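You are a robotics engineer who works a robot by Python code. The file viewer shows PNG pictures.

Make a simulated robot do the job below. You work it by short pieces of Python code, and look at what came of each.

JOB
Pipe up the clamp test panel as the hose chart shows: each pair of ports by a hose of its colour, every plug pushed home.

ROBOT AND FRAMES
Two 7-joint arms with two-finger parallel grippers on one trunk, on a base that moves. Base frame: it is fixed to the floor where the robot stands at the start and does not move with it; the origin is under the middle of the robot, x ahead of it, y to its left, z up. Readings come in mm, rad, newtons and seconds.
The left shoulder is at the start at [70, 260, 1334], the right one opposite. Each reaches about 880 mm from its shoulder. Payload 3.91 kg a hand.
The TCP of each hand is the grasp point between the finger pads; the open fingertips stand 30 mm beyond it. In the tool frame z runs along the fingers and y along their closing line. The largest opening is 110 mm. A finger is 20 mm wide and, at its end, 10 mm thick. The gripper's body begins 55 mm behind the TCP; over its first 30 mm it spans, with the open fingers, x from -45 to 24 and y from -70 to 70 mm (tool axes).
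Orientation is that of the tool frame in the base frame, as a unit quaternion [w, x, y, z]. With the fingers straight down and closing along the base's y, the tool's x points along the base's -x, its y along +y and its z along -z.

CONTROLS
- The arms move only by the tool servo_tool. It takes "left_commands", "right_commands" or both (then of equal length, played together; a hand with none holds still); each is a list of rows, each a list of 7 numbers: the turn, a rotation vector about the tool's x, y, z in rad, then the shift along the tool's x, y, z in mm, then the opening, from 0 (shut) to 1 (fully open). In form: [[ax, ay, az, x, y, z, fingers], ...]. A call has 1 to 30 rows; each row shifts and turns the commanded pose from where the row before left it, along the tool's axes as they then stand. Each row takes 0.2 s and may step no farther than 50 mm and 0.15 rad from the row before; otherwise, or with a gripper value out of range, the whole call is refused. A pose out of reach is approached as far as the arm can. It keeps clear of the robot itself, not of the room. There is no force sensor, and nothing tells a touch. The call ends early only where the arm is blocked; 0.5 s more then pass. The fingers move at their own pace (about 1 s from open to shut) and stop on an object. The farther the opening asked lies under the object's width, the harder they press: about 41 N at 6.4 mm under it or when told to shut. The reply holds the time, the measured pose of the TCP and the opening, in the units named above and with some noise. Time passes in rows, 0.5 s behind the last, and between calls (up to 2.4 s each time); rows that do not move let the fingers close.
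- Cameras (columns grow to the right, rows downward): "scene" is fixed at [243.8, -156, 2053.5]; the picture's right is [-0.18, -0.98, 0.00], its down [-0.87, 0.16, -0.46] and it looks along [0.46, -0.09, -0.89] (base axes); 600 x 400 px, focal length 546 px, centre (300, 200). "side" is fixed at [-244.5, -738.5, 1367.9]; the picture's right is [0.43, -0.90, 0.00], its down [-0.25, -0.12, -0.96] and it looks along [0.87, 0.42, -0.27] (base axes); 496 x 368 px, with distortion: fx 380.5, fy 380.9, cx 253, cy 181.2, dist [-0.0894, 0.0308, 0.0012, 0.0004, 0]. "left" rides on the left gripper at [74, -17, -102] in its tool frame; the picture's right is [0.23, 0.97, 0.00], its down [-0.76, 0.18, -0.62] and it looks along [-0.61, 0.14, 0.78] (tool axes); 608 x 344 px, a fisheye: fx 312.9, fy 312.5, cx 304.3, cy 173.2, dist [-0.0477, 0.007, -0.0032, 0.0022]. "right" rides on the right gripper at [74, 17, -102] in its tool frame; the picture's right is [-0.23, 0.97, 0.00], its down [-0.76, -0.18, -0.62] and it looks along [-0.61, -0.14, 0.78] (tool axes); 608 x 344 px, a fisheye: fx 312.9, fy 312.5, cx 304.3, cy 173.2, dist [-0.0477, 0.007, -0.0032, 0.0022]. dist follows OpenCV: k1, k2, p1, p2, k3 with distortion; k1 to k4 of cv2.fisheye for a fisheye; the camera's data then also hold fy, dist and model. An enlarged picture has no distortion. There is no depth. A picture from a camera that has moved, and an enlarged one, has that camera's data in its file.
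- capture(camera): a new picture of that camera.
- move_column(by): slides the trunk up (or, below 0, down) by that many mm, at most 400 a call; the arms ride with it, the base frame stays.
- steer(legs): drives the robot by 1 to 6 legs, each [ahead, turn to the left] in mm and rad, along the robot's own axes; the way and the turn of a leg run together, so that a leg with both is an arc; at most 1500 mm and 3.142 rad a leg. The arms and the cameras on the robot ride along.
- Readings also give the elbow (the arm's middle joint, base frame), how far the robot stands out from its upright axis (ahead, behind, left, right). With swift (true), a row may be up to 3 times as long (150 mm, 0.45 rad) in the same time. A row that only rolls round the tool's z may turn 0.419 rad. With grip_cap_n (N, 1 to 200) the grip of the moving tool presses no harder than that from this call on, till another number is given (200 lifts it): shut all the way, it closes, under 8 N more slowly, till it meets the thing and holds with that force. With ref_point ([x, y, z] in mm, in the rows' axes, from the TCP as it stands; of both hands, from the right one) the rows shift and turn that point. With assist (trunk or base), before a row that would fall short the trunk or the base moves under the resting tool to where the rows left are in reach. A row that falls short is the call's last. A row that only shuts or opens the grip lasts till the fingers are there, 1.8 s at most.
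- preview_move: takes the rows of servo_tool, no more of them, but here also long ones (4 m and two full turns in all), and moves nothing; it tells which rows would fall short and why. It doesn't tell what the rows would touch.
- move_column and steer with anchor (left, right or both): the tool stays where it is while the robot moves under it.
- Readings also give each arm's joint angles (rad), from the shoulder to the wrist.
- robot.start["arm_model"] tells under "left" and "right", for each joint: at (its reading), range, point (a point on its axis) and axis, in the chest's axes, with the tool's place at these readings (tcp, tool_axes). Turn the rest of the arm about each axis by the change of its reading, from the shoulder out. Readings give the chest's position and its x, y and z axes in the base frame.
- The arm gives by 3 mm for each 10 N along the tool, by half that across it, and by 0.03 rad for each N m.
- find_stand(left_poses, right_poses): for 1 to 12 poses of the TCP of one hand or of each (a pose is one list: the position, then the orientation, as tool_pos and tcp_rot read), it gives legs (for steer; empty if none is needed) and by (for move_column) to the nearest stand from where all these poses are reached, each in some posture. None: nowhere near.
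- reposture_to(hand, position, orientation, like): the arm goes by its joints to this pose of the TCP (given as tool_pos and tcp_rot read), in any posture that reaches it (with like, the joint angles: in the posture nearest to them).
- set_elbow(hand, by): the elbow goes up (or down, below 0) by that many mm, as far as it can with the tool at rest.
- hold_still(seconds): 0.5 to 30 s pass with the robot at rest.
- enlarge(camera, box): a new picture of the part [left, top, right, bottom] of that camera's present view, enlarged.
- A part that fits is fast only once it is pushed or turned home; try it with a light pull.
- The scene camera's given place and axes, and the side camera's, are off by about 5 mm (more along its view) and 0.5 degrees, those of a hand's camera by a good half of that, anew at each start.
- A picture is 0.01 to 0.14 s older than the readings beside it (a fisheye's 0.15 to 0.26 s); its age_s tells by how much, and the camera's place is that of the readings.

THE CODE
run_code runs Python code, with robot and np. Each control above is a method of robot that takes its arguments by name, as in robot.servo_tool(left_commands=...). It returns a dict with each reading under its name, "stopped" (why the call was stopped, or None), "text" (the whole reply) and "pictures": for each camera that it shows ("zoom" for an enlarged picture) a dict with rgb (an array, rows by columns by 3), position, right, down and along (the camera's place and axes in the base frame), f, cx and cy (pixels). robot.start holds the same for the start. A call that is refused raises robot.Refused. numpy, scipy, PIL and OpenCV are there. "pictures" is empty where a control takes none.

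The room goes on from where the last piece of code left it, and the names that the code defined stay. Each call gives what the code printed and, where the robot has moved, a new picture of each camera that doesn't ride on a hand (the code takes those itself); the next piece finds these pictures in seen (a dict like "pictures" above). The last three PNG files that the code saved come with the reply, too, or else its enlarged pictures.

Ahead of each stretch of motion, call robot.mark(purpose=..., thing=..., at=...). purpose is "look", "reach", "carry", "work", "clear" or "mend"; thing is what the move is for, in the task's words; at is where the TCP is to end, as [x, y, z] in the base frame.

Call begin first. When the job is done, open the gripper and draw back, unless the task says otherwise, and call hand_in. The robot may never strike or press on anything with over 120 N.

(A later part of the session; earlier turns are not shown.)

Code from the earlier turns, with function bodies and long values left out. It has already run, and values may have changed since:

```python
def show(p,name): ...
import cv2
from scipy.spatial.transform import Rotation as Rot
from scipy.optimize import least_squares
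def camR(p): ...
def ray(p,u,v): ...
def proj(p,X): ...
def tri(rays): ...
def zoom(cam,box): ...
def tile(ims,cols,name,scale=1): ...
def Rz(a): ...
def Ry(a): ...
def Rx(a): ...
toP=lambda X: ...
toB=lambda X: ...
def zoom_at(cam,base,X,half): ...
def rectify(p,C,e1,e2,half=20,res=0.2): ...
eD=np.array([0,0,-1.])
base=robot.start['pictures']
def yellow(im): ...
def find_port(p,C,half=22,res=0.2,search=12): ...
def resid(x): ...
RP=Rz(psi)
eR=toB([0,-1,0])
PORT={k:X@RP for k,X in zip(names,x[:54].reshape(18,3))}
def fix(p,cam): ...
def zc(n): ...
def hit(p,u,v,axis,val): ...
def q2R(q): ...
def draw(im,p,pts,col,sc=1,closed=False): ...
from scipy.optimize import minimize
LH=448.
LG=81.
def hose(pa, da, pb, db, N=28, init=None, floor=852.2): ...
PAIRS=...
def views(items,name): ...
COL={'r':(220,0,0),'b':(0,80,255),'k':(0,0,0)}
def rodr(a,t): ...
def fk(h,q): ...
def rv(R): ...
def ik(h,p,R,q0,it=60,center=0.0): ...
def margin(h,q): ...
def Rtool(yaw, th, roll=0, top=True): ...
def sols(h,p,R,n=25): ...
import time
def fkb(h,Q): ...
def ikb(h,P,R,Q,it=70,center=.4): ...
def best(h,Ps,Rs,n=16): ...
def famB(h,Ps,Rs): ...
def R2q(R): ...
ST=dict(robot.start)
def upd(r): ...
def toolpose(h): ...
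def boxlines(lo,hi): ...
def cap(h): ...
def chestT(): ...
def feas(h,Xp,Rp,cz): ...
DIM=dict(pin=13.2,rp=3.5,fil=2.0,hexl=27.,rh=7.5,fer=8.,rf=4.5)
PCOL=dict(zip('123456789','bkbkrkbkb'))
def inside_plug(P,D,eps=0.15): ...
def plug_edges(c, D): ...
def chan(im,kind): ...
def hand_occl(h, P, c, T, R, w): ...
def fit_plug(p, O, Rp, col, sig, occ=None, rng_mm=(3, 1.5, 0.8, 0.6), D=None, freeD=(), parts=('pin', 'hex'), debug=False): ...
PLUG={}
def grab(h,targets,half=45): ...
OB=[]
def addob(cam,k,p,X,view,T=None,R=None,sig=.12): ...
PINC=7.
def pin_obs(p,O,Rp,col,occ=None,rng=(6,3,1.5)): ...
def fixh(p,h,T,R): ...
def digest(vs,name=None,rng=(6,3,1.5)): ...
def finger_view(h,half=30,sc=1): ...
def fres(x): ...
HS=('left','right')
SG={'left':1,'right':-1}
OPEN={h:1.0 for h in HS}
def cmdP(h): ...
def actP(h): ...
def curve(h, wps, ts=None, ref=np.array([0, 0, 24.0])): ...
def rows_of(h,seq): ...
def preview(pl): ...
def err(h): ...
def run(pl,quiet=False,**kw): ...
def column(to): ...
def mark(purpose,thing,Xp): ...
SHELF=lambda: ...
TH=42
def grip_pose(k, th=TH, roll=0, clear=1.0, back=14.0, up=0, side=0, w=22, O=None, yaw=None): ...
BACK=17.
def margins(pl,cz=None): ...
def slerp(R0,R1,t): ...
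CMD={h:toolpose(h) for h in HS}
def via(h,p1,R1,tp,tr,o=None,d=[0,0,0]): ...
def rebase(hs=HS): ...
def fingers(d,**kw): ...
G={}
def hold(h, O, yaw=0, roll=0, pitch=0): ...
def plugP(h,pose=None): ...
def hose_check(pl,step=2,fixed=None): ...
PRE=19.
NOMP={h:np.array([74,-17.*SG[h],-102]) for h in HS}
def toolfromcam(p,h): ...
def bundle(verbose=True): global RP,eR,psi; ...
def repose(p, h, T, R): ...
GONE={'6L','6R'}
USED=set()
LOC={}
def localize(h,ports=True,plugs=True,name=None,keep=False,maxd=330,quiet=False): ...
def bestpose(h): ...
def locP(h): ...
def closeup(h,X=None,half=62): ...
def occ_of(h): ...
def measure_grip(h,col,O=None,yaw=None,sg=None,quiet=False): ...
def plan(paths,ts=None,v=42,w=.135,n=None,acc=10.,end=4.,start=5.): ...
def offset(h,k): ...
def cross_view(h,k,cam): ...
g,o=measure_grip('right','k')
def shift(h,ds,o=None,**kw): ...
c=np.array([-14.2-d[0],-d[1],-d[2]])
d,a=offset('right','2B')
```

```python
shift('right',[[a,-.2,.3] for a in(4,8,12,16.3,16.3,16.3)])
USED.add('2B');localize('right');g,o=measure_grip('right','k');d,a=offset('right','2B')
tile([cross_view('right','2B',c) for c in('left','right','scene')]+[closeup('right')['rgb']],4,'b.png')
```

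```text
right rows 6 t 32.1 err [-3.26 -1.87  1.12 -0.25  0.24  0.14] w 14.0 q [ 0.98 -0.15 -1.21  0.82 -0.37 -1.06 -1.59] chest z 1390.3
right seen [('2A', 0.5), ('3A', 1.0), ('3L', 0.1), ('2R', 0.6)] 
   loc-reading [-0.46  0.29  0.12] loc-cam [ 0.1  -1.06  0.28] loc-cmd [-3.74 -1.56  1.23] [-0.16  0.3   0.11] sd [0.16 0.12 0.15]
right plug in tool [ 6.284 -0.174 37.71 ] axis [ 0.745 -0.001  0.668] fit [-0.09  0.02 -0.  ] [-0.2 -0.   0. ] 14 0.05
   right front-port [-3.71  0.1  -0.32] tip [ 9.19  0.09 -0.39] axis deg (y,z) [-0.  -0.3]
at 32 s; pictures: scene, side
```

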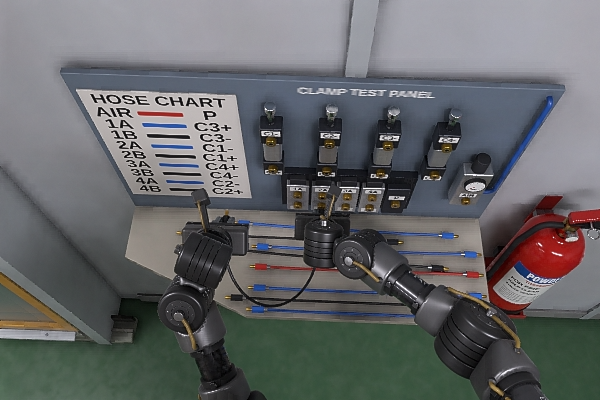

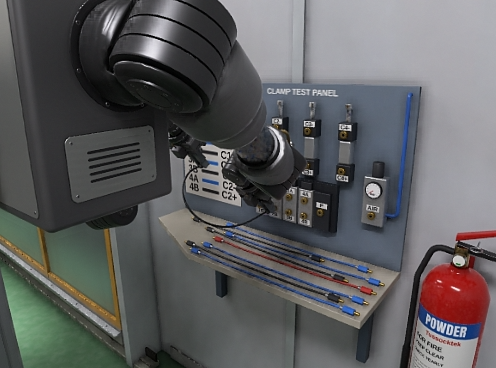

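View /workdir/runs/start0/b.png

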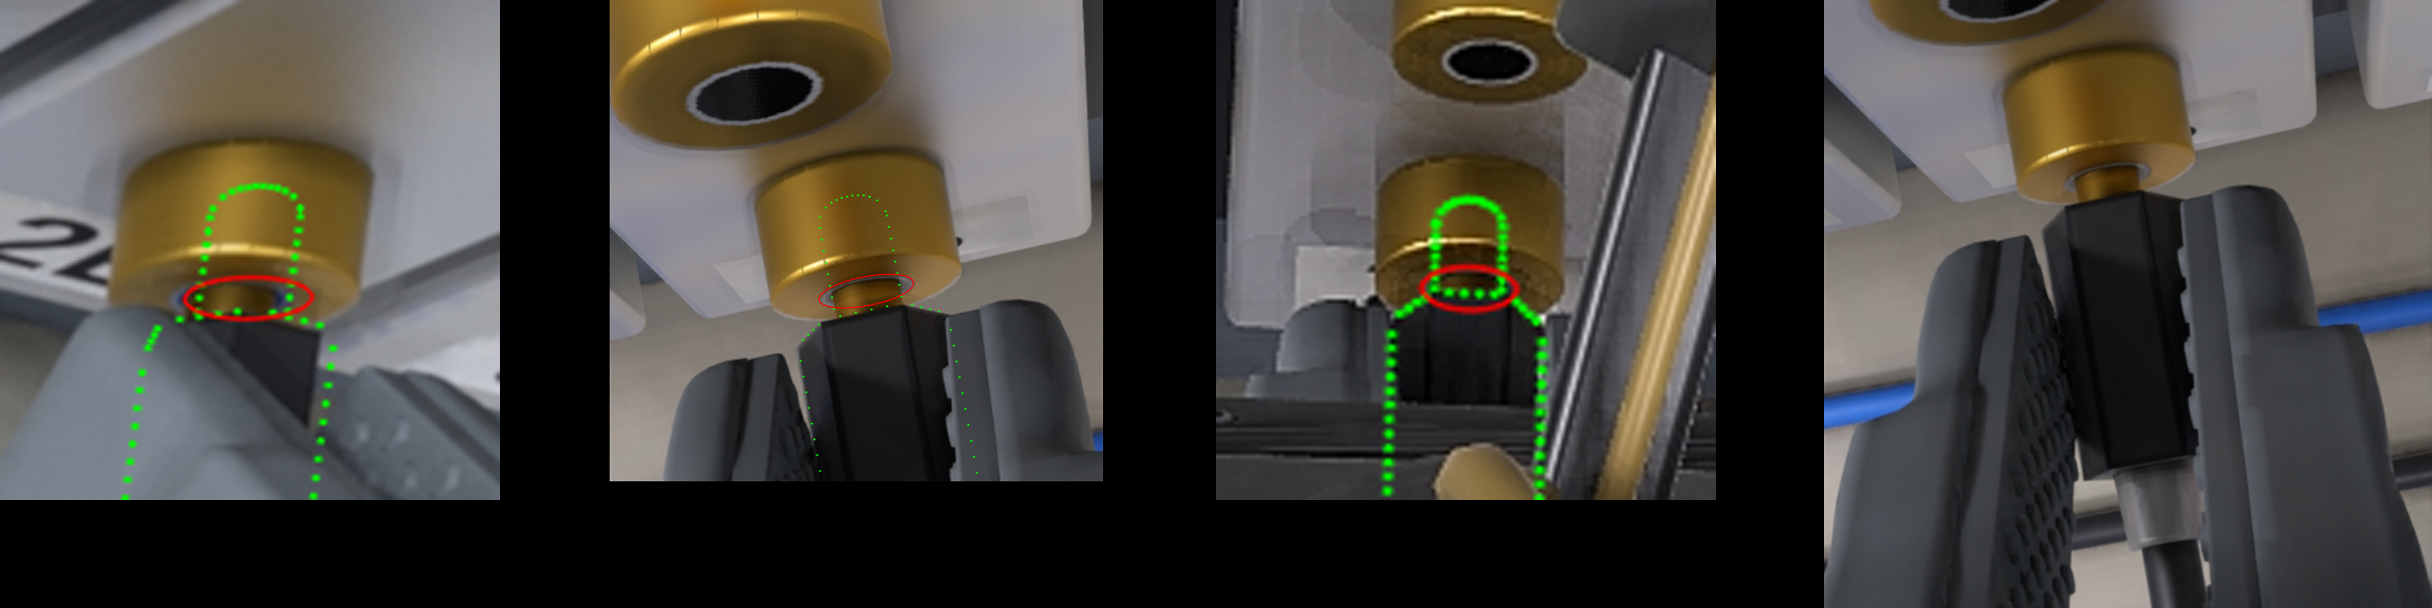

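```python
shift('right',[[a,0,0] for a in(2,4,4,4)])
localize('right');g,o=measure_grip('right','k');d,a=offset('right','2B')
tile([cross_view('right','2B',c) for c in('left','scene')]+[closeup('right')['rgb']],3,'b.png')
```

```text
right rows 4 t 33.0 err [-4.42 -2.69  1.72 -0.25  0.24  0.14] w 14.0 q [ 0.99 -0.16 -1.21  0.8  -0.37 -1.04 -1.6 ] chest z 1390.3
right seen [('2A', 0.3), ('3A', 0.3), ('3L', 1.2), ('2R', 0.2)] 
   loc-reading [ 0.89  1.08 -0.3 ] loc-cam [ 0.75 -1.14 -0.58] loc-cmd [-3.52 -1.58  1.43] [-0.13  0.21  0.14] sd [0.15 0.12 0.16]
right plug in tool [ 6.277 -0.323 37.697] axis [ 0.745 -0.     0.668] fit [-0.11  0.17 -0.  ] [0.1 0.  0. ] 11 0.11
   right front-port [ 0.52  0.09 -0.1 ] tip [13.42  0.09 -0.14] axis deg (y,z) [-0.  -0.2]
at 33 s; pictures: scene, side, b.png
```

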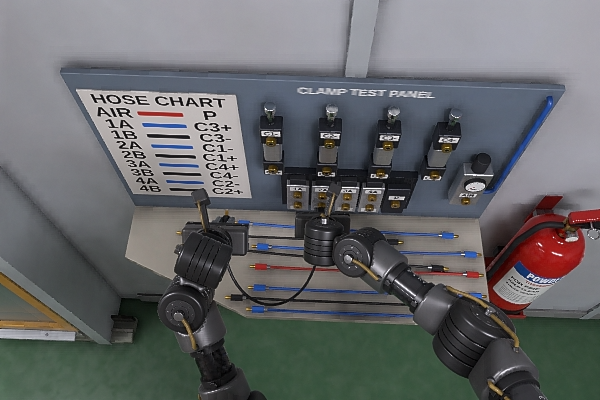

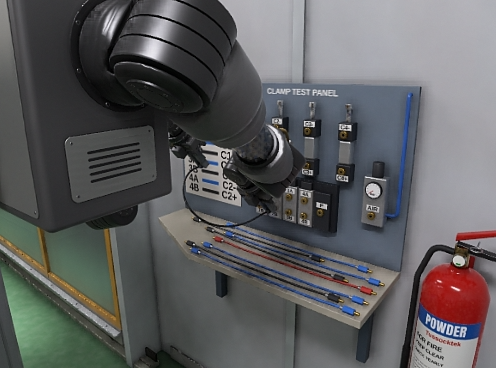

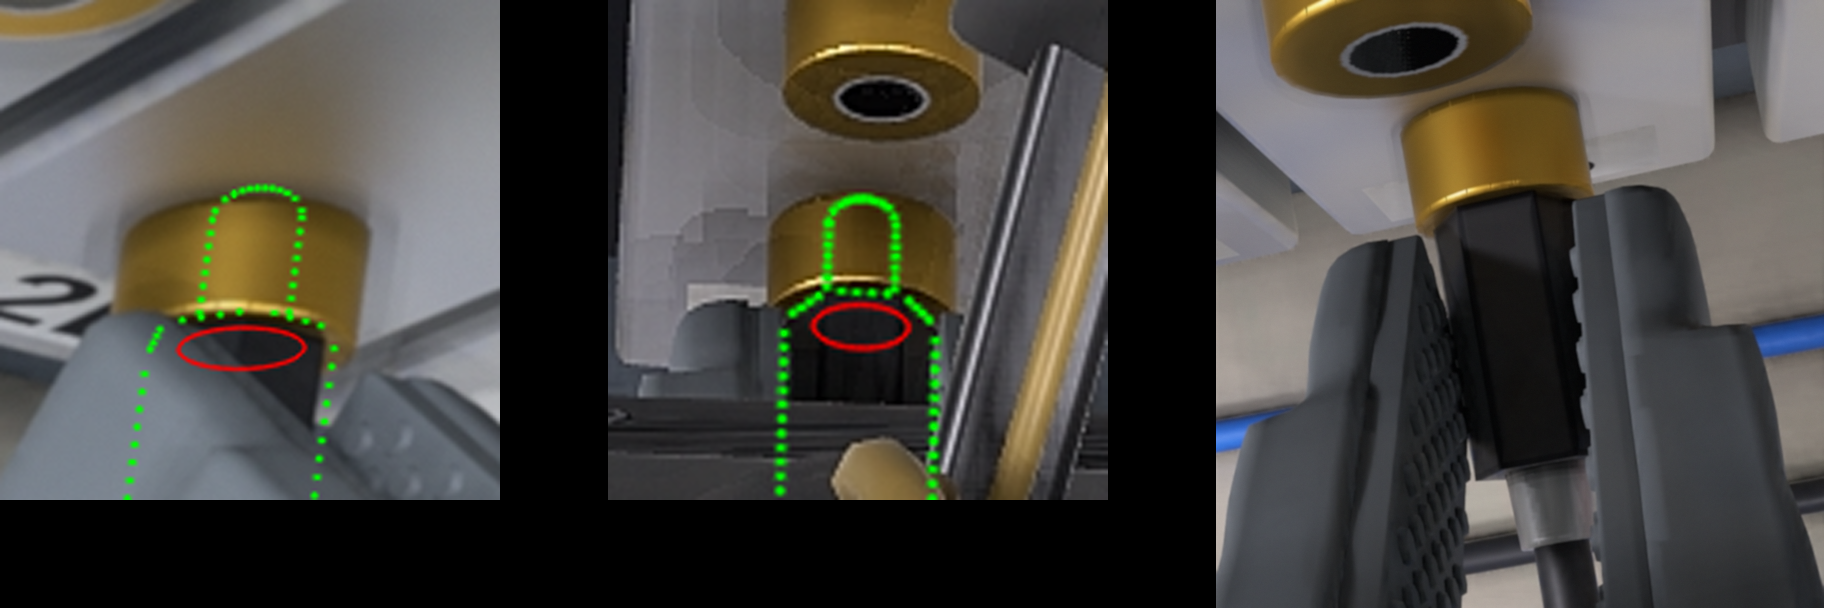

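```python
shift('right',[[a,0,0] for a in(-4,-7.8,-7.8,-7.8)])
localize('right');g,o=measure_grip('right','k');d,a=offset('right','2B')
tile([cross_view('right','2B',c) for c in('left','scene')]+[closeup('right')['rgb']],3,'b.png')
```

```text
right rows 4 t 34.0 err [ 3.34 -2.74  1.65  0.05 -0.2   0.12] w 14.0 q [ 0.99 -0.14 -1.22  0.83 -0.36 -1.05 -1.59] chest z 1390.3
right seen [('2A', 0.5), ('3A', 1.4), ('2R', 1.8)] 
   loc-reading [ 0.64  1.04 -0.55] loc-cam [-0.28 -0.44  0.15] loc-cmd [ 4.   -1.66  1.11] [ 0.06 -0.26  0.27] sd [0.17 0.14 0.21]
right plug in tool [ 6.371 -0.46  37.776] axis [ 0.745 -0.001  0.668] fit [ 0.02  0.3  -0.  ] [0.1 0.  0. ] 11 0.11
   right front-port [ 0.29  0.06 -0.3 ] tip [13.19  0.09 -0.24] axis deg (y,z) [0.1 0.3]
at 34 s; pictures: scene, side, b.png
```

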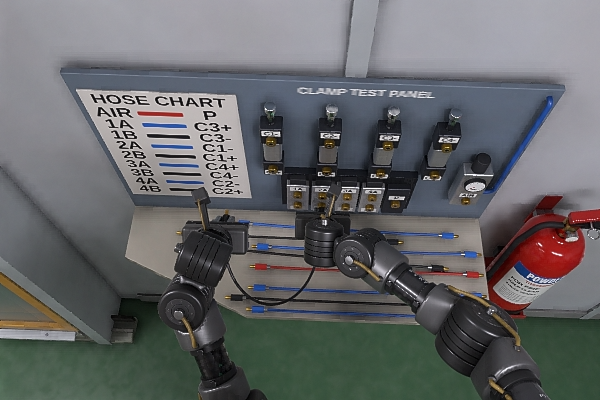

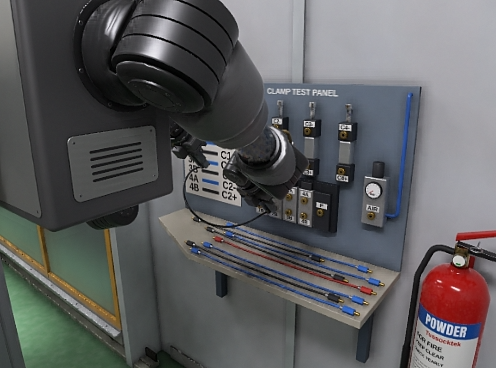

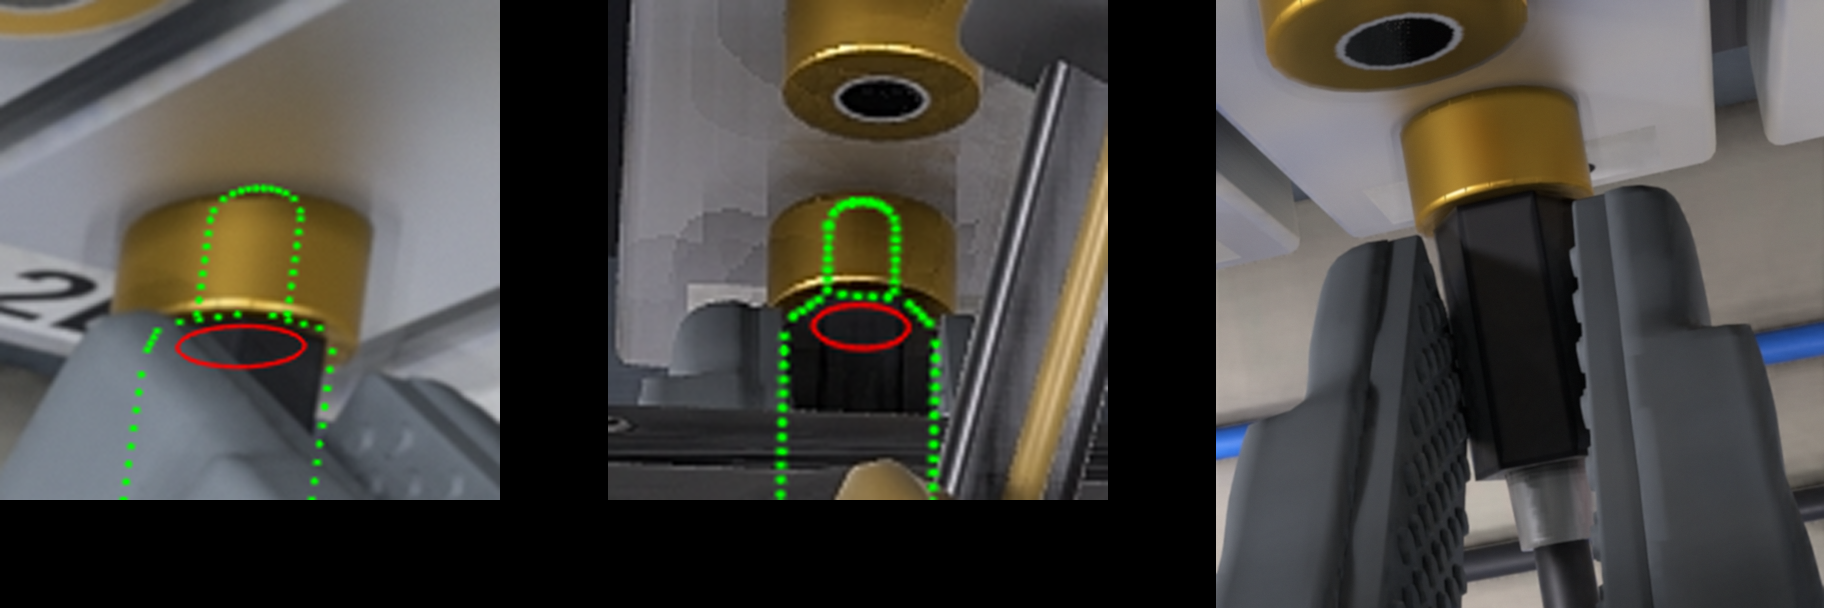

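```python
BIAS={'left':np.array([-.5,1.1,-.3]),'right':np.array([2.,-1.8,1.7])}   # true minus commanded, when free
def rebias(h,b=None):
    b=BIAS[h] if b is None else b;CMD[h]=(CMD[h][0]+toB(b),CMD[h][1]);BIAS[h]=np.zeros(3)
for h in HS: rebias(h)
def pose_at(X,yaw,th=TH,roll=0):
    R=Rtool(yaw,th,roll);return np.array(X,float)-24*R[:,2],R
def release(h,relax=2.,o=26):
    p,R=cmdP(h);p=p+[relax,0,0];run({h:[(p,R,0),(p,R,o)]},quiet=True);G.pop(h,None);print(h,'opened',ST[h+'_gripper_width'])
def back(h,d,extra=[0,0,0]): p,R=cmdP(h);return p-d*R[:,2]+extra,R
def pad(pl,k=1): return {h:s+[s[-1]]*k for h,s in pl.items()}
mark('clear','black hose at port 2B',[660,-400,960]);release('right')
pL=cmdP('left')
pa={'right':[(*back('right',38),26),(*back('right',70,[-25,-70,-15]),26),(*pose_at([680,-340,975],-18),24),(*pose_at([655,-440,935],-40),22),(*pose_at([650,-450,930],-42),22)],
    'left':[(*pL,0),(*hold('left',[748,45,1094]),0),(*hold('left',PORT['C1+']+[-58,18,-4]),0),(*hold('left',PORT['C1+']+[-30,1,0]),0),(*hold('left',PORT['C1+']-[PRE,0,0]),0)]}
pl=pad(plan(pa,ts=[.2,.42,.68,.9,1]),2);t=preview(pl);print(len(pl['left']),t,margins(pl))
if t.startswith('every'):
    mark('carry','black hose, plug for port C1+',pa['left'][-1][0]);run(pl)
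    localize('left',keep=True,maxd=420);g,o=measure_grip('left','k');G['left']=g;d,a=offset('left','C1+')
    tile([cross_view('left','C1+',c) for c in('left','side','scene')],3,'b.png');tile([cap(h)['rgb'] for h in HS],1,'a.png',1.5)
```

```text
right opened 26.2
16 every row is in reach {'right': array([0.27, 0.3 , 0.35, 0.43, 0.51, 0.53, 0.45, 0.39, 0.35, 0.31, 0.28, 0.26, 0.26, 0.25, 0.25, 0.25]), 'left': array([0.22, 0.22, 0.22, 0.23, 0.24, 0.26, 0.28, 0.3 , 0.32, 0.33, 0.34, 0.35, 0.37, 0.39, 0.39, 0.39])}
right rows 16 t 38.1 err [-0.41  0.89 -1.74  0.26 -0.22 -0.08] w 22.9 q [ 0.49  0.46 -0.91  1.76 -0.43 -1.76 -1.14] chest z 1390.4
left rows 16 t 38.1 err [ 0.49  2.44 -0.15 -0.52  0.25  0.11] w 13.8 q [ 0.67 -0.02 -0.13  1.62 -0.69 -1.56 -2.35] chest z 1390.4
left seen [('3L', 0.2)] 
   loc-reading [-0.04 -0.76  0.57] loc-cam [ 0.66  0.33 -0.55] loc-cmd [0.42 1.68 0.4 ] [-0.56  0.31  0.14] sd [0.38 0.38 0.35]
left plug in tool [ 7.625 -0.463 38.783] axis [ 0.746 -0.001  0.666] fit [-0.03 -0.2  -0.  ] [-1.2 -0.  -0.1] 39 0.12
   left front-port [-18.64   1.46   0.31] tip [-5.74  1.47  0.25] axis deg (y,z) [ 0.1 -0.3]
at 38 s; pictures: scene, side, b.png, a.png
```

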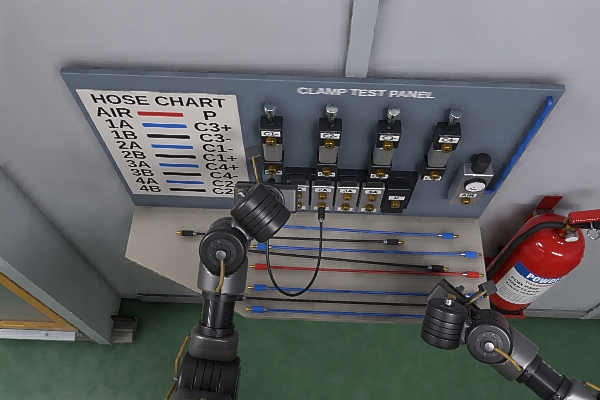

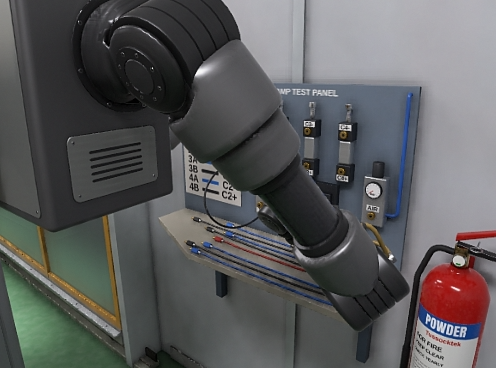

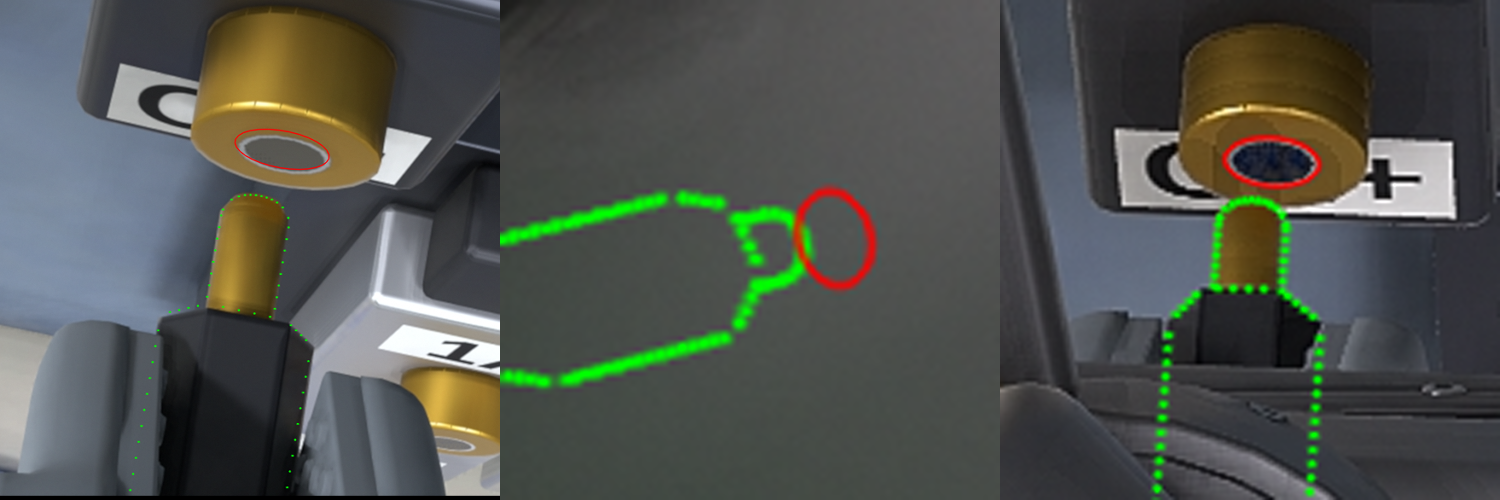

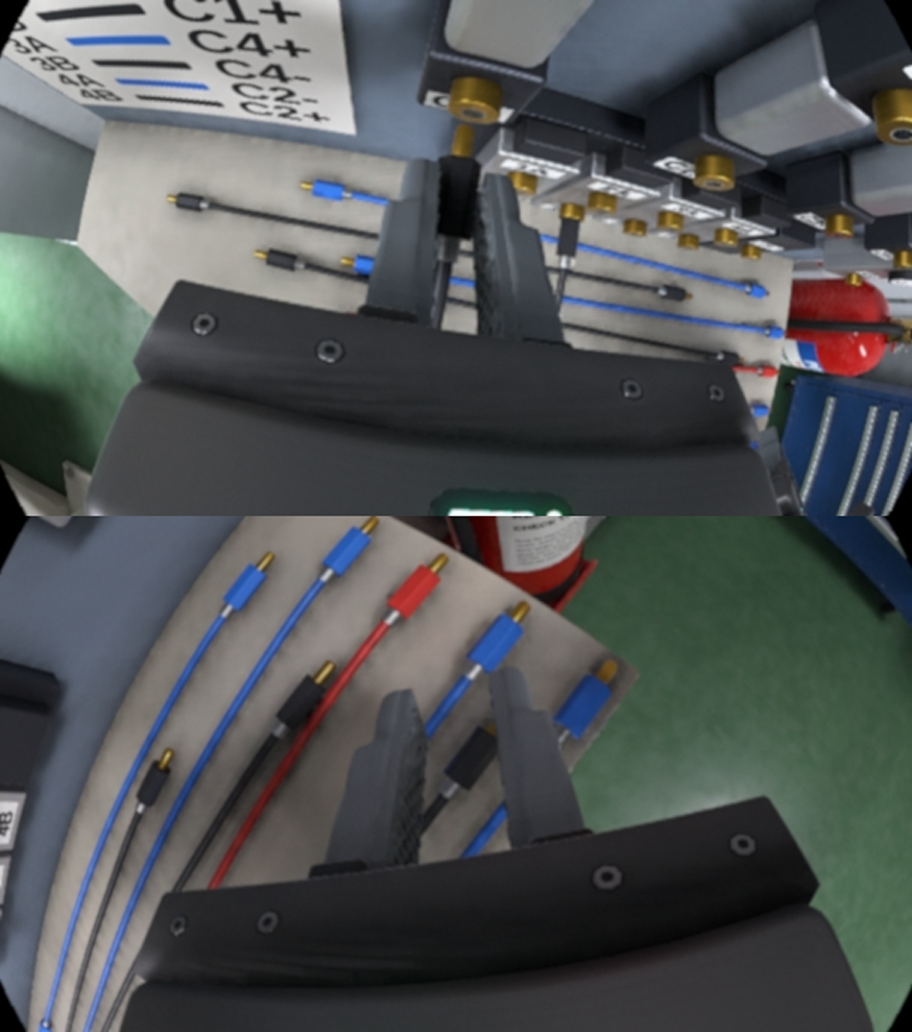

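```python
def find_port(p,C,half=22,res=0.2,search=12):
    im=rectify(p,C,eR,eD,half,res);f=im.astype(np.float32)+8;y=(f[...,0]-f[...,2])/(f[...,0]+f[...,2])
    m=int(round(7.6/res));g=np.arange(-m,m+1)*res;rr=np.hypot(*np.meshgrid(g,g))
    inn=np.clip((4.65-rr)/0.4+0.5,0,1);mask=((rr<7.4)&(rr>2.)).astype(np.float32)
    c=half/res;k=int(search/res);sub=y[int(c)-k-m:int(c)+k+m+1,int(c)-k-m:int(c)+k+m+1]
    hi=np.percentile(sub,75);sub=np.clip(sub,0.04,max(.13,min(hi,.3)*.75)).astype(np.float32)
    sc=np.nan_to_num(cv2.matchTemplate(sub,(1-inn).astype(np.float32),cv2.TM_CCOEFF_NORMED,mask=mask),nan=-1,posinf=-1,neginf=-1);sc[sc>1.001]=-1
    gg=np.arange(-k,k+1)*res;i,j=np.unravel_index(sc.argmax(),sc.shape)
    if min(i,j)<4 or max(i,j)>2*k-4: return C,0.,im
    w=np.clip(sc[i-4:i+5,j-4:j+5]-(sc[i,j]-0.03),0,None)
    a=(w.sum(0)*gg[j-4:j+5]).sum()/w.sum();b=(w.sum(1)*gg[i-4:i+5]).sum()/w.sum()
    im=im.copy();cv2.circle(im,(int((half+a)/res*16),int((half+b)/res*16)),int(4.65/res*16),(255,0,0),1,cv2.LINE_AA,4)
    return C+a*eR+b*eD,float(sc[i,j])-.14,im
import types
src_fix=True
def localize(h,ports=True,plugs=True,name=None,keep=False,maxd=400,quiet=False,vs=None):
    b=cap(h);Tc,Rc=toolfromcam(b,h);Tr,Rr=toolpose(h);T0=(Tc+Tr)/2;R0=Rc;bf=repose(b,h,T0,R0);w=ST[h+'_gripper_width'];obs=[];ims=[]
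    held=[T0+R0@(G[h][0]+a*G[h][1][:,0]) for a in np.arange(-35,12,3)] if h in G else []
    for k in [k for k in PORT if ports and k not in USED]+[k for k in PLUG if plugs and k not in GONE]:
        X=toB(PORT[k]) if k in PORT else toB(PLUG[k][0]+PINC*Rz(PLUG[k][1])[:,0]);c=(X-bf['position'])@camR(bf).T;dist=np.linalg.norm(c)
        if c[2]<20 or dist>maxd: continue
        u,v=proj(bf,X)[0];d=(X-bf['position'])/dist
        if not(12<u<596 and 10<v<332) or hand_occl(h,X[None],bf['position'],T0,R0,w)[0]: continue
        if k in PORT and toP(d)[0]<.16: continue
        if any(np.linalg.norm(np.cross(Y-bf['position'],d))<4.5 for Y in held): continue
        z=zoom_at(h,bf,X if k in PORT else X-14*RP@Rz(PLUG[k][1])[:,0],max(45,(34 if k in PLUG else 20)*313/dist));pf=repose(z,h,T0,R0)
        if k in PORT:
            Y,s,im=find_port(pf,X,search=9)
            if s<.68: continue
            ims.append(cv2.resize(im,(200,200)))
        else:
            o=pin_obs(pf,toB(PLUG[k][0]),RP@Rz(PLUG[k][1]),PCOL[k[0]],occ=lambda X,c:hand_occl(h,X,c,T0,R0,w),rng=(2.5,1.2))
            if not o or o['rms']>.25: continue
            Y=o['X'];ims.append(o['im'][50:250,50:250])
        d=Y-pf['position'];obs.append((k,X,d/np.linalg.norm(d),dist))
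        if keep:
            u,v=proj(pf,Y)[0];oo,dd=ray(z,u,v);OB.append(dict(cam=h,k=k,o=T0+R0@NOMP[h],d=dd,view=h+str(ST['time']),T=T0,R=R0,sig=.12,avg=True))
    cp=bf['position'];vs=np.array([.7,.7,.45,.0013,.0013,.0013]) if vs is None else vs
    def res(x):
        r=[x/vs]
        for k,X,d,dist in obs:
            e=np.cross(X-cp-x[:3],Rot.from_rotvec(x[3:]).apply(d))/((.1 if k in PORT else .18)*max(1,dist/180));r.append(e/np.sqrt(np.sqrt(1+e@e/4)))
        return np.concatenate(r)
    S=least_squares(res,np.zeros(6),x_scale=vs);x=S.x;Rd=Rot.from_rotvec(x[3:]).as_matrix();T=cp+x[:3]+Rd@(T0-cp);R=Rd@R0
    LOC[h]=(T,R,ST['time'])
    if not quiet:
        pc,Rc_=cmdP(h);print(h,'seen',' '.join('%s:%.1f'%(o[0],np.linalg.norm(S.fun[6+3*i:9+3*i])) for i,o in enumerate(obs)),'\n   loc-reading',np.round(toP(T-Tr),2),'loc-cam',np.round(toP(T-Tc),2),'loc-cmd',np.round(toP(T+R@[0,0,24])-pc-Rc_@[0,0,24],2),np.round(np.degrees(rv(RP.T@R@Rc_.T)),2),'sd',np.round(np.sqrt(np.diag(np.linalg.inv(S.jac.T@S.jac)))[:3],2))
    if name and ims: tile(ims,8,name)
    return T,R
OB[:]=[o for o in OB if o['view']!='left38.1']
localize('left',keep=True,name='a.png');localize('right',keep=True,name='c.png');bundle()
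localize('left');g,o=measure_grip('left','k');G['left']=g;d,a=offset('left','C1+')
tile([cross_view('left','C1+',c) for c in('left','scene')],3,'b.png')
```

```text
left seen C1+:0.3 C2+:0.8 2A:0.4 
   loc-reading [ 0.54 -0.51  0.28] loc-cam [ 1.24  0.57 -0.85] loc-cmd [0.99 1.94 0.1 ] [-0.53  0.34  0.16] sd [0.23 0.21 0.26]
right seen 1R:0.6 4R:0.4 5R:0.6 7R:0.9 9R:0.8 2R:1.2 
   loc-reading [ 0.56  1.33 -0.5 ] loc-cam [-0.3  -0.52  1.32] loc-cmd [ 0.18  2.2  -2.21] [ 0.2  -0.3  -0.07] sd [0.28 0.3  0.28]
n 173 rms 0.78 yaw -12.227 2B [ 831.199 -133.938  958.718] sd [0.223 0.224 0.441] plug z 855.7 0.45
[[-0.037  1.499 -0.918 -0.418 -0.169  0.575]
 [ 1.32  -1.712 -2.399  0.214  0.136  0.229]
 [-0.866 -0.853  1.41  -0.274  0.108  0.078]
 [ 3.75  -2.187 -4.147 -0.344 -0.118 -0.057]]
[]
left seen C1+:0.2 C2+:0.7 2A:0.4 
   loc-reading [ 0.39 -0.52  0.31] loc-cam [ 1.09  0.56 -0.81] loc-cmd [0.85 1.93 0.14] [-0.54  0.34  0.16] sd [0.22 0.2  0.26]
left plug in tool [ 7.659 -0.496 38.814] axis [ 0.746 -0.001  0.666] fit [ 0.05  0.03 -0.  ] [-1.5 -0.  -0. ] 39 0.12
   left front-port [-18.06   1.74   0.03] tip [-5.16  1.76 -0.04] axis deg (y,z) [ 0.1 -0.3]
at 38 s; pictures: a.png, c.png, b.png
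```

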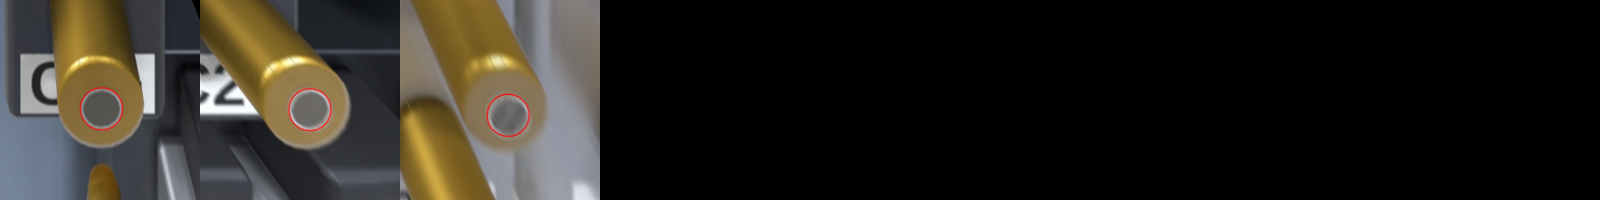

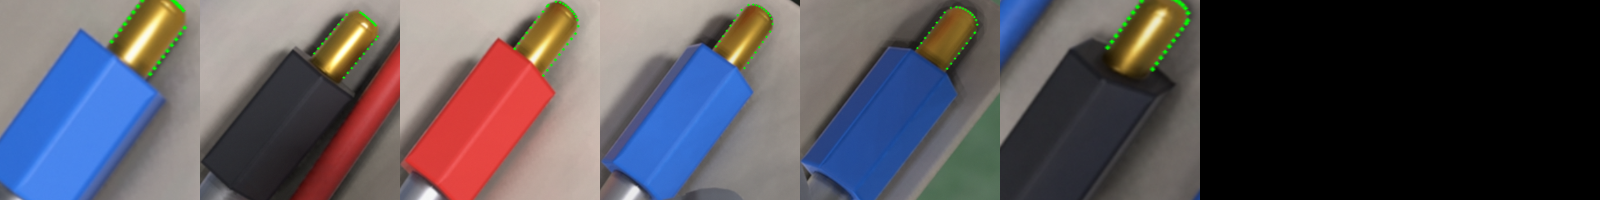

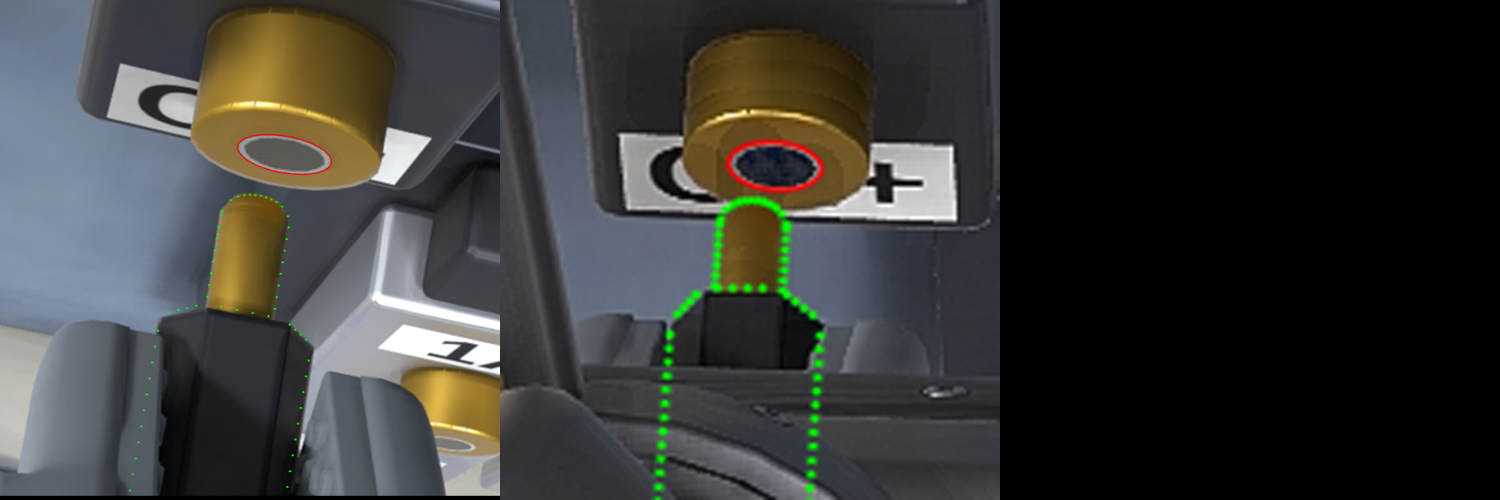

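```python
def insert(h,k,col,over=6.5,pull=2.):
    O,a=plugP(h,locP(h));d=O-PORT[k];p,R=locP(h);pc,Rc=cmdP(h)
    CMD[h]=(toB(pc+(p+R@G[h][0])-(pc+Rc@G[h][0])),CMD[h][1])      # commanded plug place = seen plug place
    pc,Rc=cmdP(h);home=pc-d;e0=err(h)[:3];mark('work','plug into port '+k,home)
    go=lambda xs:run({h:[(home+[x_,0,0],Rc,0) for x_ in xs]},quiet=True)
    x0=d[0];go([min(x0+1.5,-15.5),-13.8,-10.5,-7]);e=err(h)[:3]-e0;print('entered',np.round(e,1))
    if e[0]<-3.8: print('BLOCKED at the mouth');return False
    go([-2.5,2,over,over,over]);e=err(h)[:3]-e0;USED.add(k);localize(h,quiet=True);g,o=measure_grip(h,col,quiet=True);sl=g[0]-G[h][0]
    d1=plugP(h,locP(h))[0]-PORT[k];print('pressed',np.round(e,1),'front',np.round(d1,2),'slip',np.round(sl,1));ims=[closeup(h,half=45)['rgb']]
    if d1[0]<-1.2 or e[0]<-over-2.2:
        print('NOT HOME');tile(ims,2,'b.png');return False
    go([2,.4-pull,.4-pull,.4-pull]);e=err(h)[:3]-e0;localize(h,quiet=True);d2=plugP(h,locP(h))[0]-PORT[k];print('pulled',np.round(e,1),'front',np.round(d2,2))
    ims.append(closeup(h,half=45)['rgb']);tile(ims,2,'b.png',.8)
    return d2[0]>d1[0]-1.0
ok=insert('left','C1+','k');print(ok)
```

```text
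entered [ 0.1 -1.6 -0.4]
pressed [-5.7 -0.9 -0.4] front [ 0.72 -0.2  -0.29] slip [-0.1  0.7 -0.2]
pulled [ 2.2 -0.9  0.4] front [0.79 0.07 0.02]
True
at 41 s; pictures: scene, side, b.png
```

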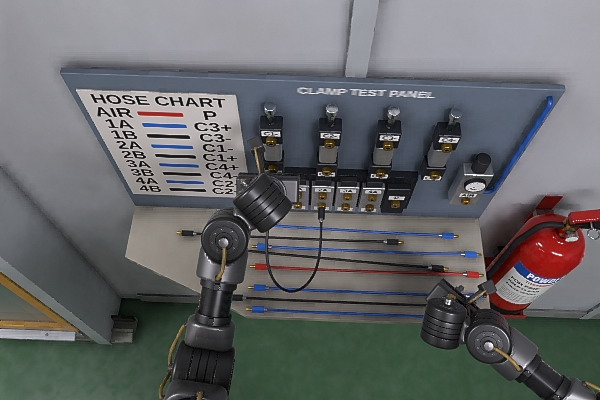

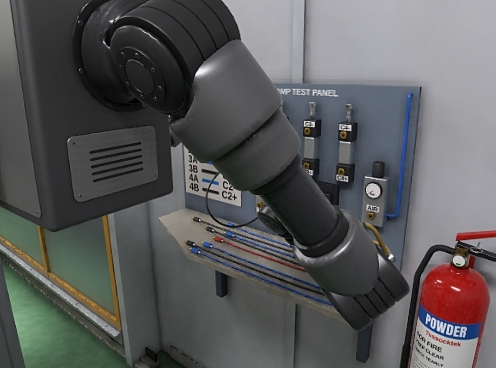

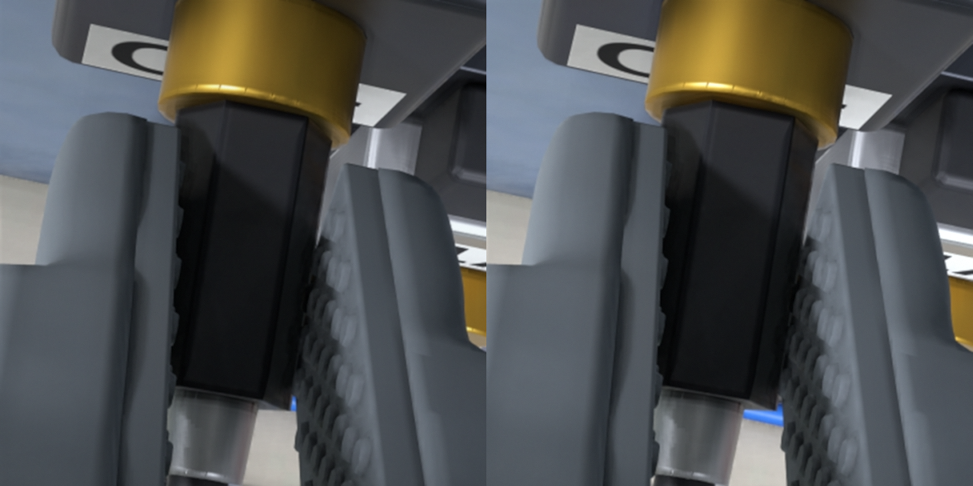

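```python
def loop_of(a,b,init=None): return hose(PORT[a]-[34.5,0,0],[-1,0,0],PORT[b]-[34.5,0,0],[-1,0,0],init=init)
LOOP={a:loop_of(a,b) for a,b,c in PAIRS}
def overlay(loops,name,boxes=(('scene',[200,150,400,320]),('side',[160,140,320,270]))):
    ims=[]
    for cam,box in boxes:
        g=fix(zoom(cam,box),cam);im=cv2.resize(g['rgb'],None,fx=1.5,fy=1.5,interpolation=cv2.INTER_CUBIC)
        for X in loops: draw(im,g,toB(X),(0,255,0),1.5)
        ims.append(im)
    tile(ims,2,name)
overlay([LOOP['2B']],'a.png')
def sdbox(p,lo,hi):
    lo,hi=np.array(lo,float),np.array(hi,float);q=np.abs(p-(lo+hi)/2)-(hi-lo)/2;return np.linalg.norm(np.maximum(q,0),axis=1)+np.minimum(q.max(1),0)
def sdcyl(p,c,a,r,hl):
    d=p-c;z=d@a;q=np.c_[np.linalg.norm(d-z[:,None]*a,axis=1)-r,np.abs(z)-hl];return np.linalg.norm(np.maximum(q,0),axis=1)+np.minimum(q.max(1),0)
def sdcap(p,a,b,r):
    a,b=np.array(a,float),np.array(b,float);t=np.clip((p-a)@(b-a)/((b-a)@(b-a)),0,1);return np.linalg.norm(p-a-t[:,None]*(b-a),axis=1)-r
def hand_sd(h,X,p,R,w,q=None,cz=None):
    t=(X-p)@R;ta=t.copy();ta[:,1]=np.abs(ta[:,1]);s=-SG[h]
    D={'finger':np.minimum(sdbox(ta,[-10,w/2,0],[10,w/2+10,30]),sdbox(ta,[-10,w/2,-55],[10,w/2+15,0])),'rail':sdbox(t,[-20,-58,-76],[20,58,-55]),'body':sdbox(t,[-45,-55,-105],[24,55,-74]),
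       'neck':sdcyl(t,np.array([0,0,-135.]),np.array([0,0,1.]),37,35),'cam':np.minimum(sdcap(t,[78,18*s,-106],[80,18*s,-109],17),sdcap(t,[30,3*s,-135],[74,17*s,-112],7))}
    if q is not None:
        c,Rc=chestT();c=c.copy();c[2]=cz or c[2];tt,Rt,pts,ax=fk(h,q);P=toP(c+pts@Rc.T);A=toP(ax@Rc.T)
        D['wrist']=np.minimum(sdcyl(X,P[5],A[5],39,46),sdcyl(X,P[4],A[4],39,46));D['arm']=sdcap(X,P[4],P[3],36)
    else: D['wrist']=sdcap(t,[0,0,-185],[0,0,-195],52)
    return D
def dense(X,k=3): t=np.arange(len(X));u=np.linspace(0,len(X)-1,k*len(X));return np.array([np.interp(u,t,X[:,i]) for i in range(3)]).T
def full(a): b=[p for p in PAIRS if p[0]==a][0][1];return dense(np.vstack([PORT[a],PORT[a]-[17,0,0],LOOP[a],PORT[b]-[17,0,0],PORT[b]]))
DONE=['2B']
def clearance(pl,loops=None,cz=None,thr=8):
    for h,s in pl.items():
        L=[feas(h,p,R,cz or ST['chest position'][2]) for p,R,_ in s];sc,Q,pts=famB(h,[l[0] for l in L],[l[1] for l in L]);txt=[]
        for i,(p,R,o) in enumerate(s):
            b=(99,)
            for a in (loops if loops is not None else DONE):
                X=full(a) if isinstance(a,str) else a
                for part,d in hand_sd(h,X,p,R,max(o,14),Q[i],cz).items():
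                    if d.min()-3<b[0]: b=(d.min()-3,a if isinstance(a,str) else '*',part,X[d.argmin()])
            if b[0]<thr: txt.append('%d:%.0f %s/%s'%(i,b[0],b[1],b[2]))
        print(h,'margin',sc.min().round(2),'at',sc.argmin(),'near:',', '.join(txt))
for k in '987':
    pl={h:[(*grip_pose(k+h[0].upper(),back=BACK,roll=r*SG[h]),22) for r in(0,-8)] for h in HS};print(k);clearance(pl,cz=1420,thr=30)
```

```text
9
left margin 0.18 at 0 near: 0:19 2B/rail
right margin 0.15 at 0 near: 
8
left margin 0.27 at 1 near: 0:-10 2B/body, 1:-8 2B/rail
right margin 0.19 at 0 near: 
7
left margin 0.29 at 0 near: 0:-8 2B/finger, 1:-7 2B/finger
right margin 0.29 at 1 near:
at 41 s; pictures: a.png
```

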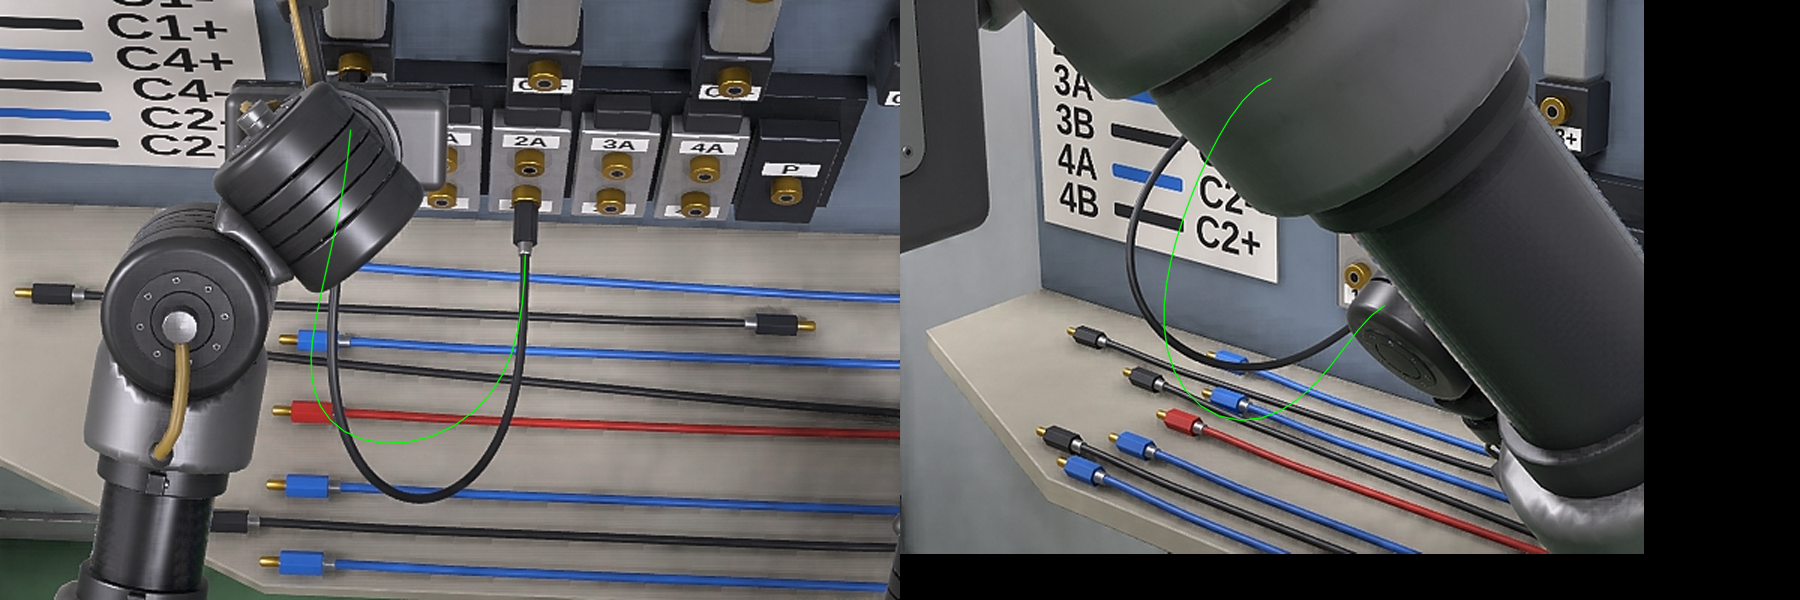

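```python
GJ=.75
def hose(pa,da,pb,db,N=28,init=None,floor=852.2,ua=(0,0,1.),ub=(0,0,1.),tw0=None,ret=False,lg=None):
    pa,pb,da,db,ua,ub=[np.array(v,float) for v in(pa,pb,da,db,ua,ub)];h=LH/N;lg=lg or LG
    if init is None:
        t=np.linspace(0,1,N+1)[:,None];k=220
        init=(1-t)**3*pa+3*t*(1-t)**2*(pa+k*da)+3*t**2*(1-t)*(pb+k*db)+t**3*pb-np.array([0,0,50])*np.sin(np.pi*t)**2
    st={'tw':tw0}
    def twist(t):
        u=ua-t[0]*(ua@t[0]);ux,uy,uz=u;T=t.tolist()
        for (ax,ay,az),(bx,by,bz) in zip(T,T[1:]):
            f=(ux*bx+uy*by+uz*bz)/(1+ax*bx+ay*by+az*bz);ux-=f*(ax+bx);uy-=f*(ay+by);uz-=f*(az+bz)
        u=np.array([ux,uy,uz]);a=np.arctan2(np.cross(u,ub)@t[-1],u@ub)
        if st['tw'] is not None: a+=2*np.pi*np.round((st['tw']-a)/(2*np.pi))
        return a
    def E(v):
        X=np.vstack([pa-h*da,pa,v.reshape(-1,3),pb,pb-h*db]);G_=np.zeros_like(X)
        e=X[1:]-X[:-1];l=np.linalg.norm(e,axis=1);t=e/l[:,None];c=t[1:]-t[:-1];w=np.ones(len(c));w[0]=w[-1]=2;B=lg**3/h
        en=0.5*B*(w*(c**2).sum(1)).sum();gc=B*w[:,None]*c;gt=np.zeros_like(t);gt[1:]+=gc;gt[:-1]-=gc
        a=twist(t);Kt=GJ*lg**3/LH;en+=.5*Kt*a*a;kb=2*np.cross(t[:-1],t[1:])/(1+(t[:-1]*t[1:]).sum(1))[:,None];gt[1:]+=Kt*a*kb/2;gt[:-1]+=Kt*a*kb/2
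        ks=1500.;en+=0.5*ks*((l-h)**2).sum();ge=(gt-t*(gt*t).sum(1)[:,None])/l[:,None]+(ks*(l-h))[:,None]*t;G_[1:]+=ge;G_[:-1]-=ge
        en+=h*X[:,2].sum();G_[:,2]+=h
        pen=np.clip(floor-X[:,2],0,None)*(X[:,0]>613);en+=50*(pen**2).sum();G_[:,2]-=100*pen;st['last']=a
        return en,G_[2:-2].ravel()
    E(init[1:-1].ravel());st['tw']=st['last']
    r=minimize(E,init[1:-1].ravel(),jac=True,method='L-BFGS-B',options=dict(maxiter=1500,maxfun=3000,ftol=1e-11,maxcor=20))
    X=np.vstack([pa,r.x.reshape(-1,3),pb]);return (X,st['last']) if ret else X
gs=fix(zoom('scene',[200,150,400,320]),'scene');gd=fix(zoom('side',[160,140,320,270]),'side')
ps=np.array([[335,300],[334,380],[343,440],[370,485],[420,498],[470,480],[508,420],[522,330]])/1.5;pd_=np.array([[1180,142],[1145,185],[1132,240],[1142,300],[1180,345],[1240,366],[1300,355],[1345,331]])-[900,0];pd_=pd_/1.5
for GJ in(0,.7):
  for lg in(81,95,110,125,140):
    t0=time.time();X,tw=hose(PORT['2B']-[34.5,0,0],[-1,0,0],PORT['C1+']-[34.5,0,0],[-1,0,0],lg=lg,ret=True);Xd=toB(dense(X,12))
    e=[np.linalg.norm(proj(g,Xd)[None]-p[:,None],axis=2).min(1) for g,p in((gs,ps),(gd,pd_))];print(GJ,lg,round(tw,2),np.round(e[0]),np.round(e[1]),round(time.time()-t0,1))
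```

```text
0 81 -1.06 [10. 15.  5. 29. 38. 37. 20.  3.] [21. 31. 28. 15.  9. 36. 20.  7.] 1.2
0 95 -1.46 [10. 16. 10. 10. 22. 27. 17.  3.] [11. 17. 11.  2. 20. 25. 13.  4.] 0.6
0 110 -1.71 [ 7. 11.  9.  1. 12. 18. 13.  2.] [ 3.  6.  1.  7. 15. 13.  7.  2.] 0.4
0 125 -1.82 [ 4.  5.  2.  2.  6. 12. 10.  2.] [2. 1. 2. 4. 6. 5. 2. 1.] 0.4
0 140 -1.88 [1. 1. 5. 7. 4. 8. 7. 1.] [5. 2. 2. 2. 2. 2. 1. 1.] 0.5
0.7 81 -0.92 [ 9. 12.  9. 32. 40. 37. 19.  2.] [23. 34. 32. 19.  5. 36. 21.  7.] 0.7
0.7 95 -1.31 [10. 16.  7. 14. 24. 26. 15.  1.] [14. 21. 15.  2. 18. 27. 15.  5.] 0.5
0.7 110 -1.58 [ 9. 13. 10.  3. 13. 17. 10.  1.] [ 6.  9.  4.  6. 17. 16.  9.  3.] 0.5
0.7 125 -1.72 [ 6.  8.  5.  2.  6. 11.  7.  0.] [1. 3. 2. 5. 8. 7. 4. 1.] 0.5
0.7 140 -1.79 [4. 3. 1. 5. 3. 6. 4. 1.] [3. 1. 2. 1. 1. 1. 0. 0.] 0.3
at 41 s; pictures: 559_zoom.png, 560_zoom.png
```

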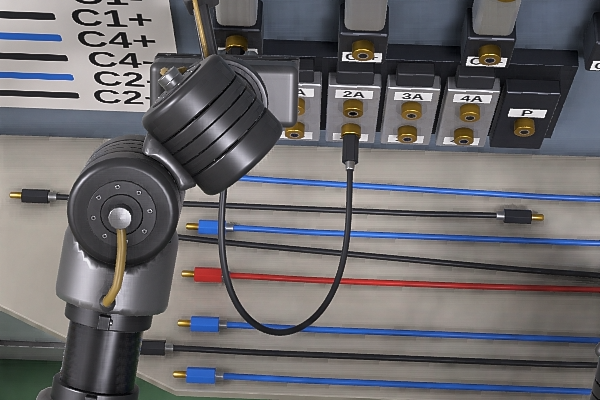

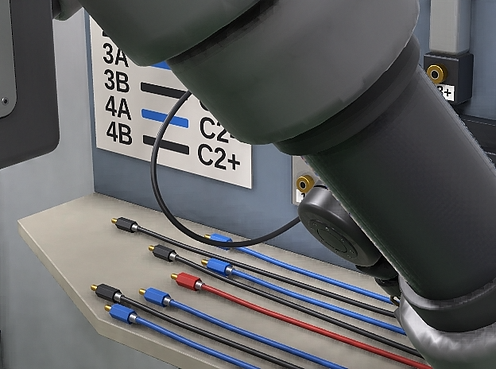

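```python
LG=140.;GJ=.9
LOOP={a:loop_of(a,b) for a,b,c in PAIRS}
def hand_lines(h,p,R):
    L=boxlines([-45,-57,-105],[24,57,-55])+boxlines([-10,-17,-55],[10,17,30])+boxlines([-38,-38,-228],[38,38,-105])+[np.array([[30,0,-135],[80,-17*SG[h],-108]])]
    return [(p+l@R.T,(0,160,0),1) for l in L]
views([(LOOP[a],COL[c],5) for a,b,c in PAIRS]+hand_lines('left',*grip_pose('9L',back=BACK))+hand_lines('right',*pose_at(PORT['4A']-[15,0,0],0)),'b.png')
for a in LOOP: print(a,np.round(LOOP[a].min(0)),np.round(LOOP[a].max(0)))
```

```text
AIR [ 630. -449.  925.] [ 797. -293. 1007.]
1A [ 636. -247.  985.] [ 797.  -80. 1112.]
1B [ 665. -246.  959.] [ 797.  -80. 1210.]
2A [ 638. -134. 1005.] [ 797.  -28. 1210.]
2B [ 630. -134.  947.] [ 797.  -22. 1112.]
3A [ 636. -355.  985.] [ 797. -188. 1112.]
3B [ 665. -354.  959.] [ 797. -188. 1210.]
4A [ 638. -242. 1005.] [ 797. -136. 1210.]
4B [ 630. -242.  947.] [ 797. -130. 1112.]
at 41 s; pictures: b.png
```

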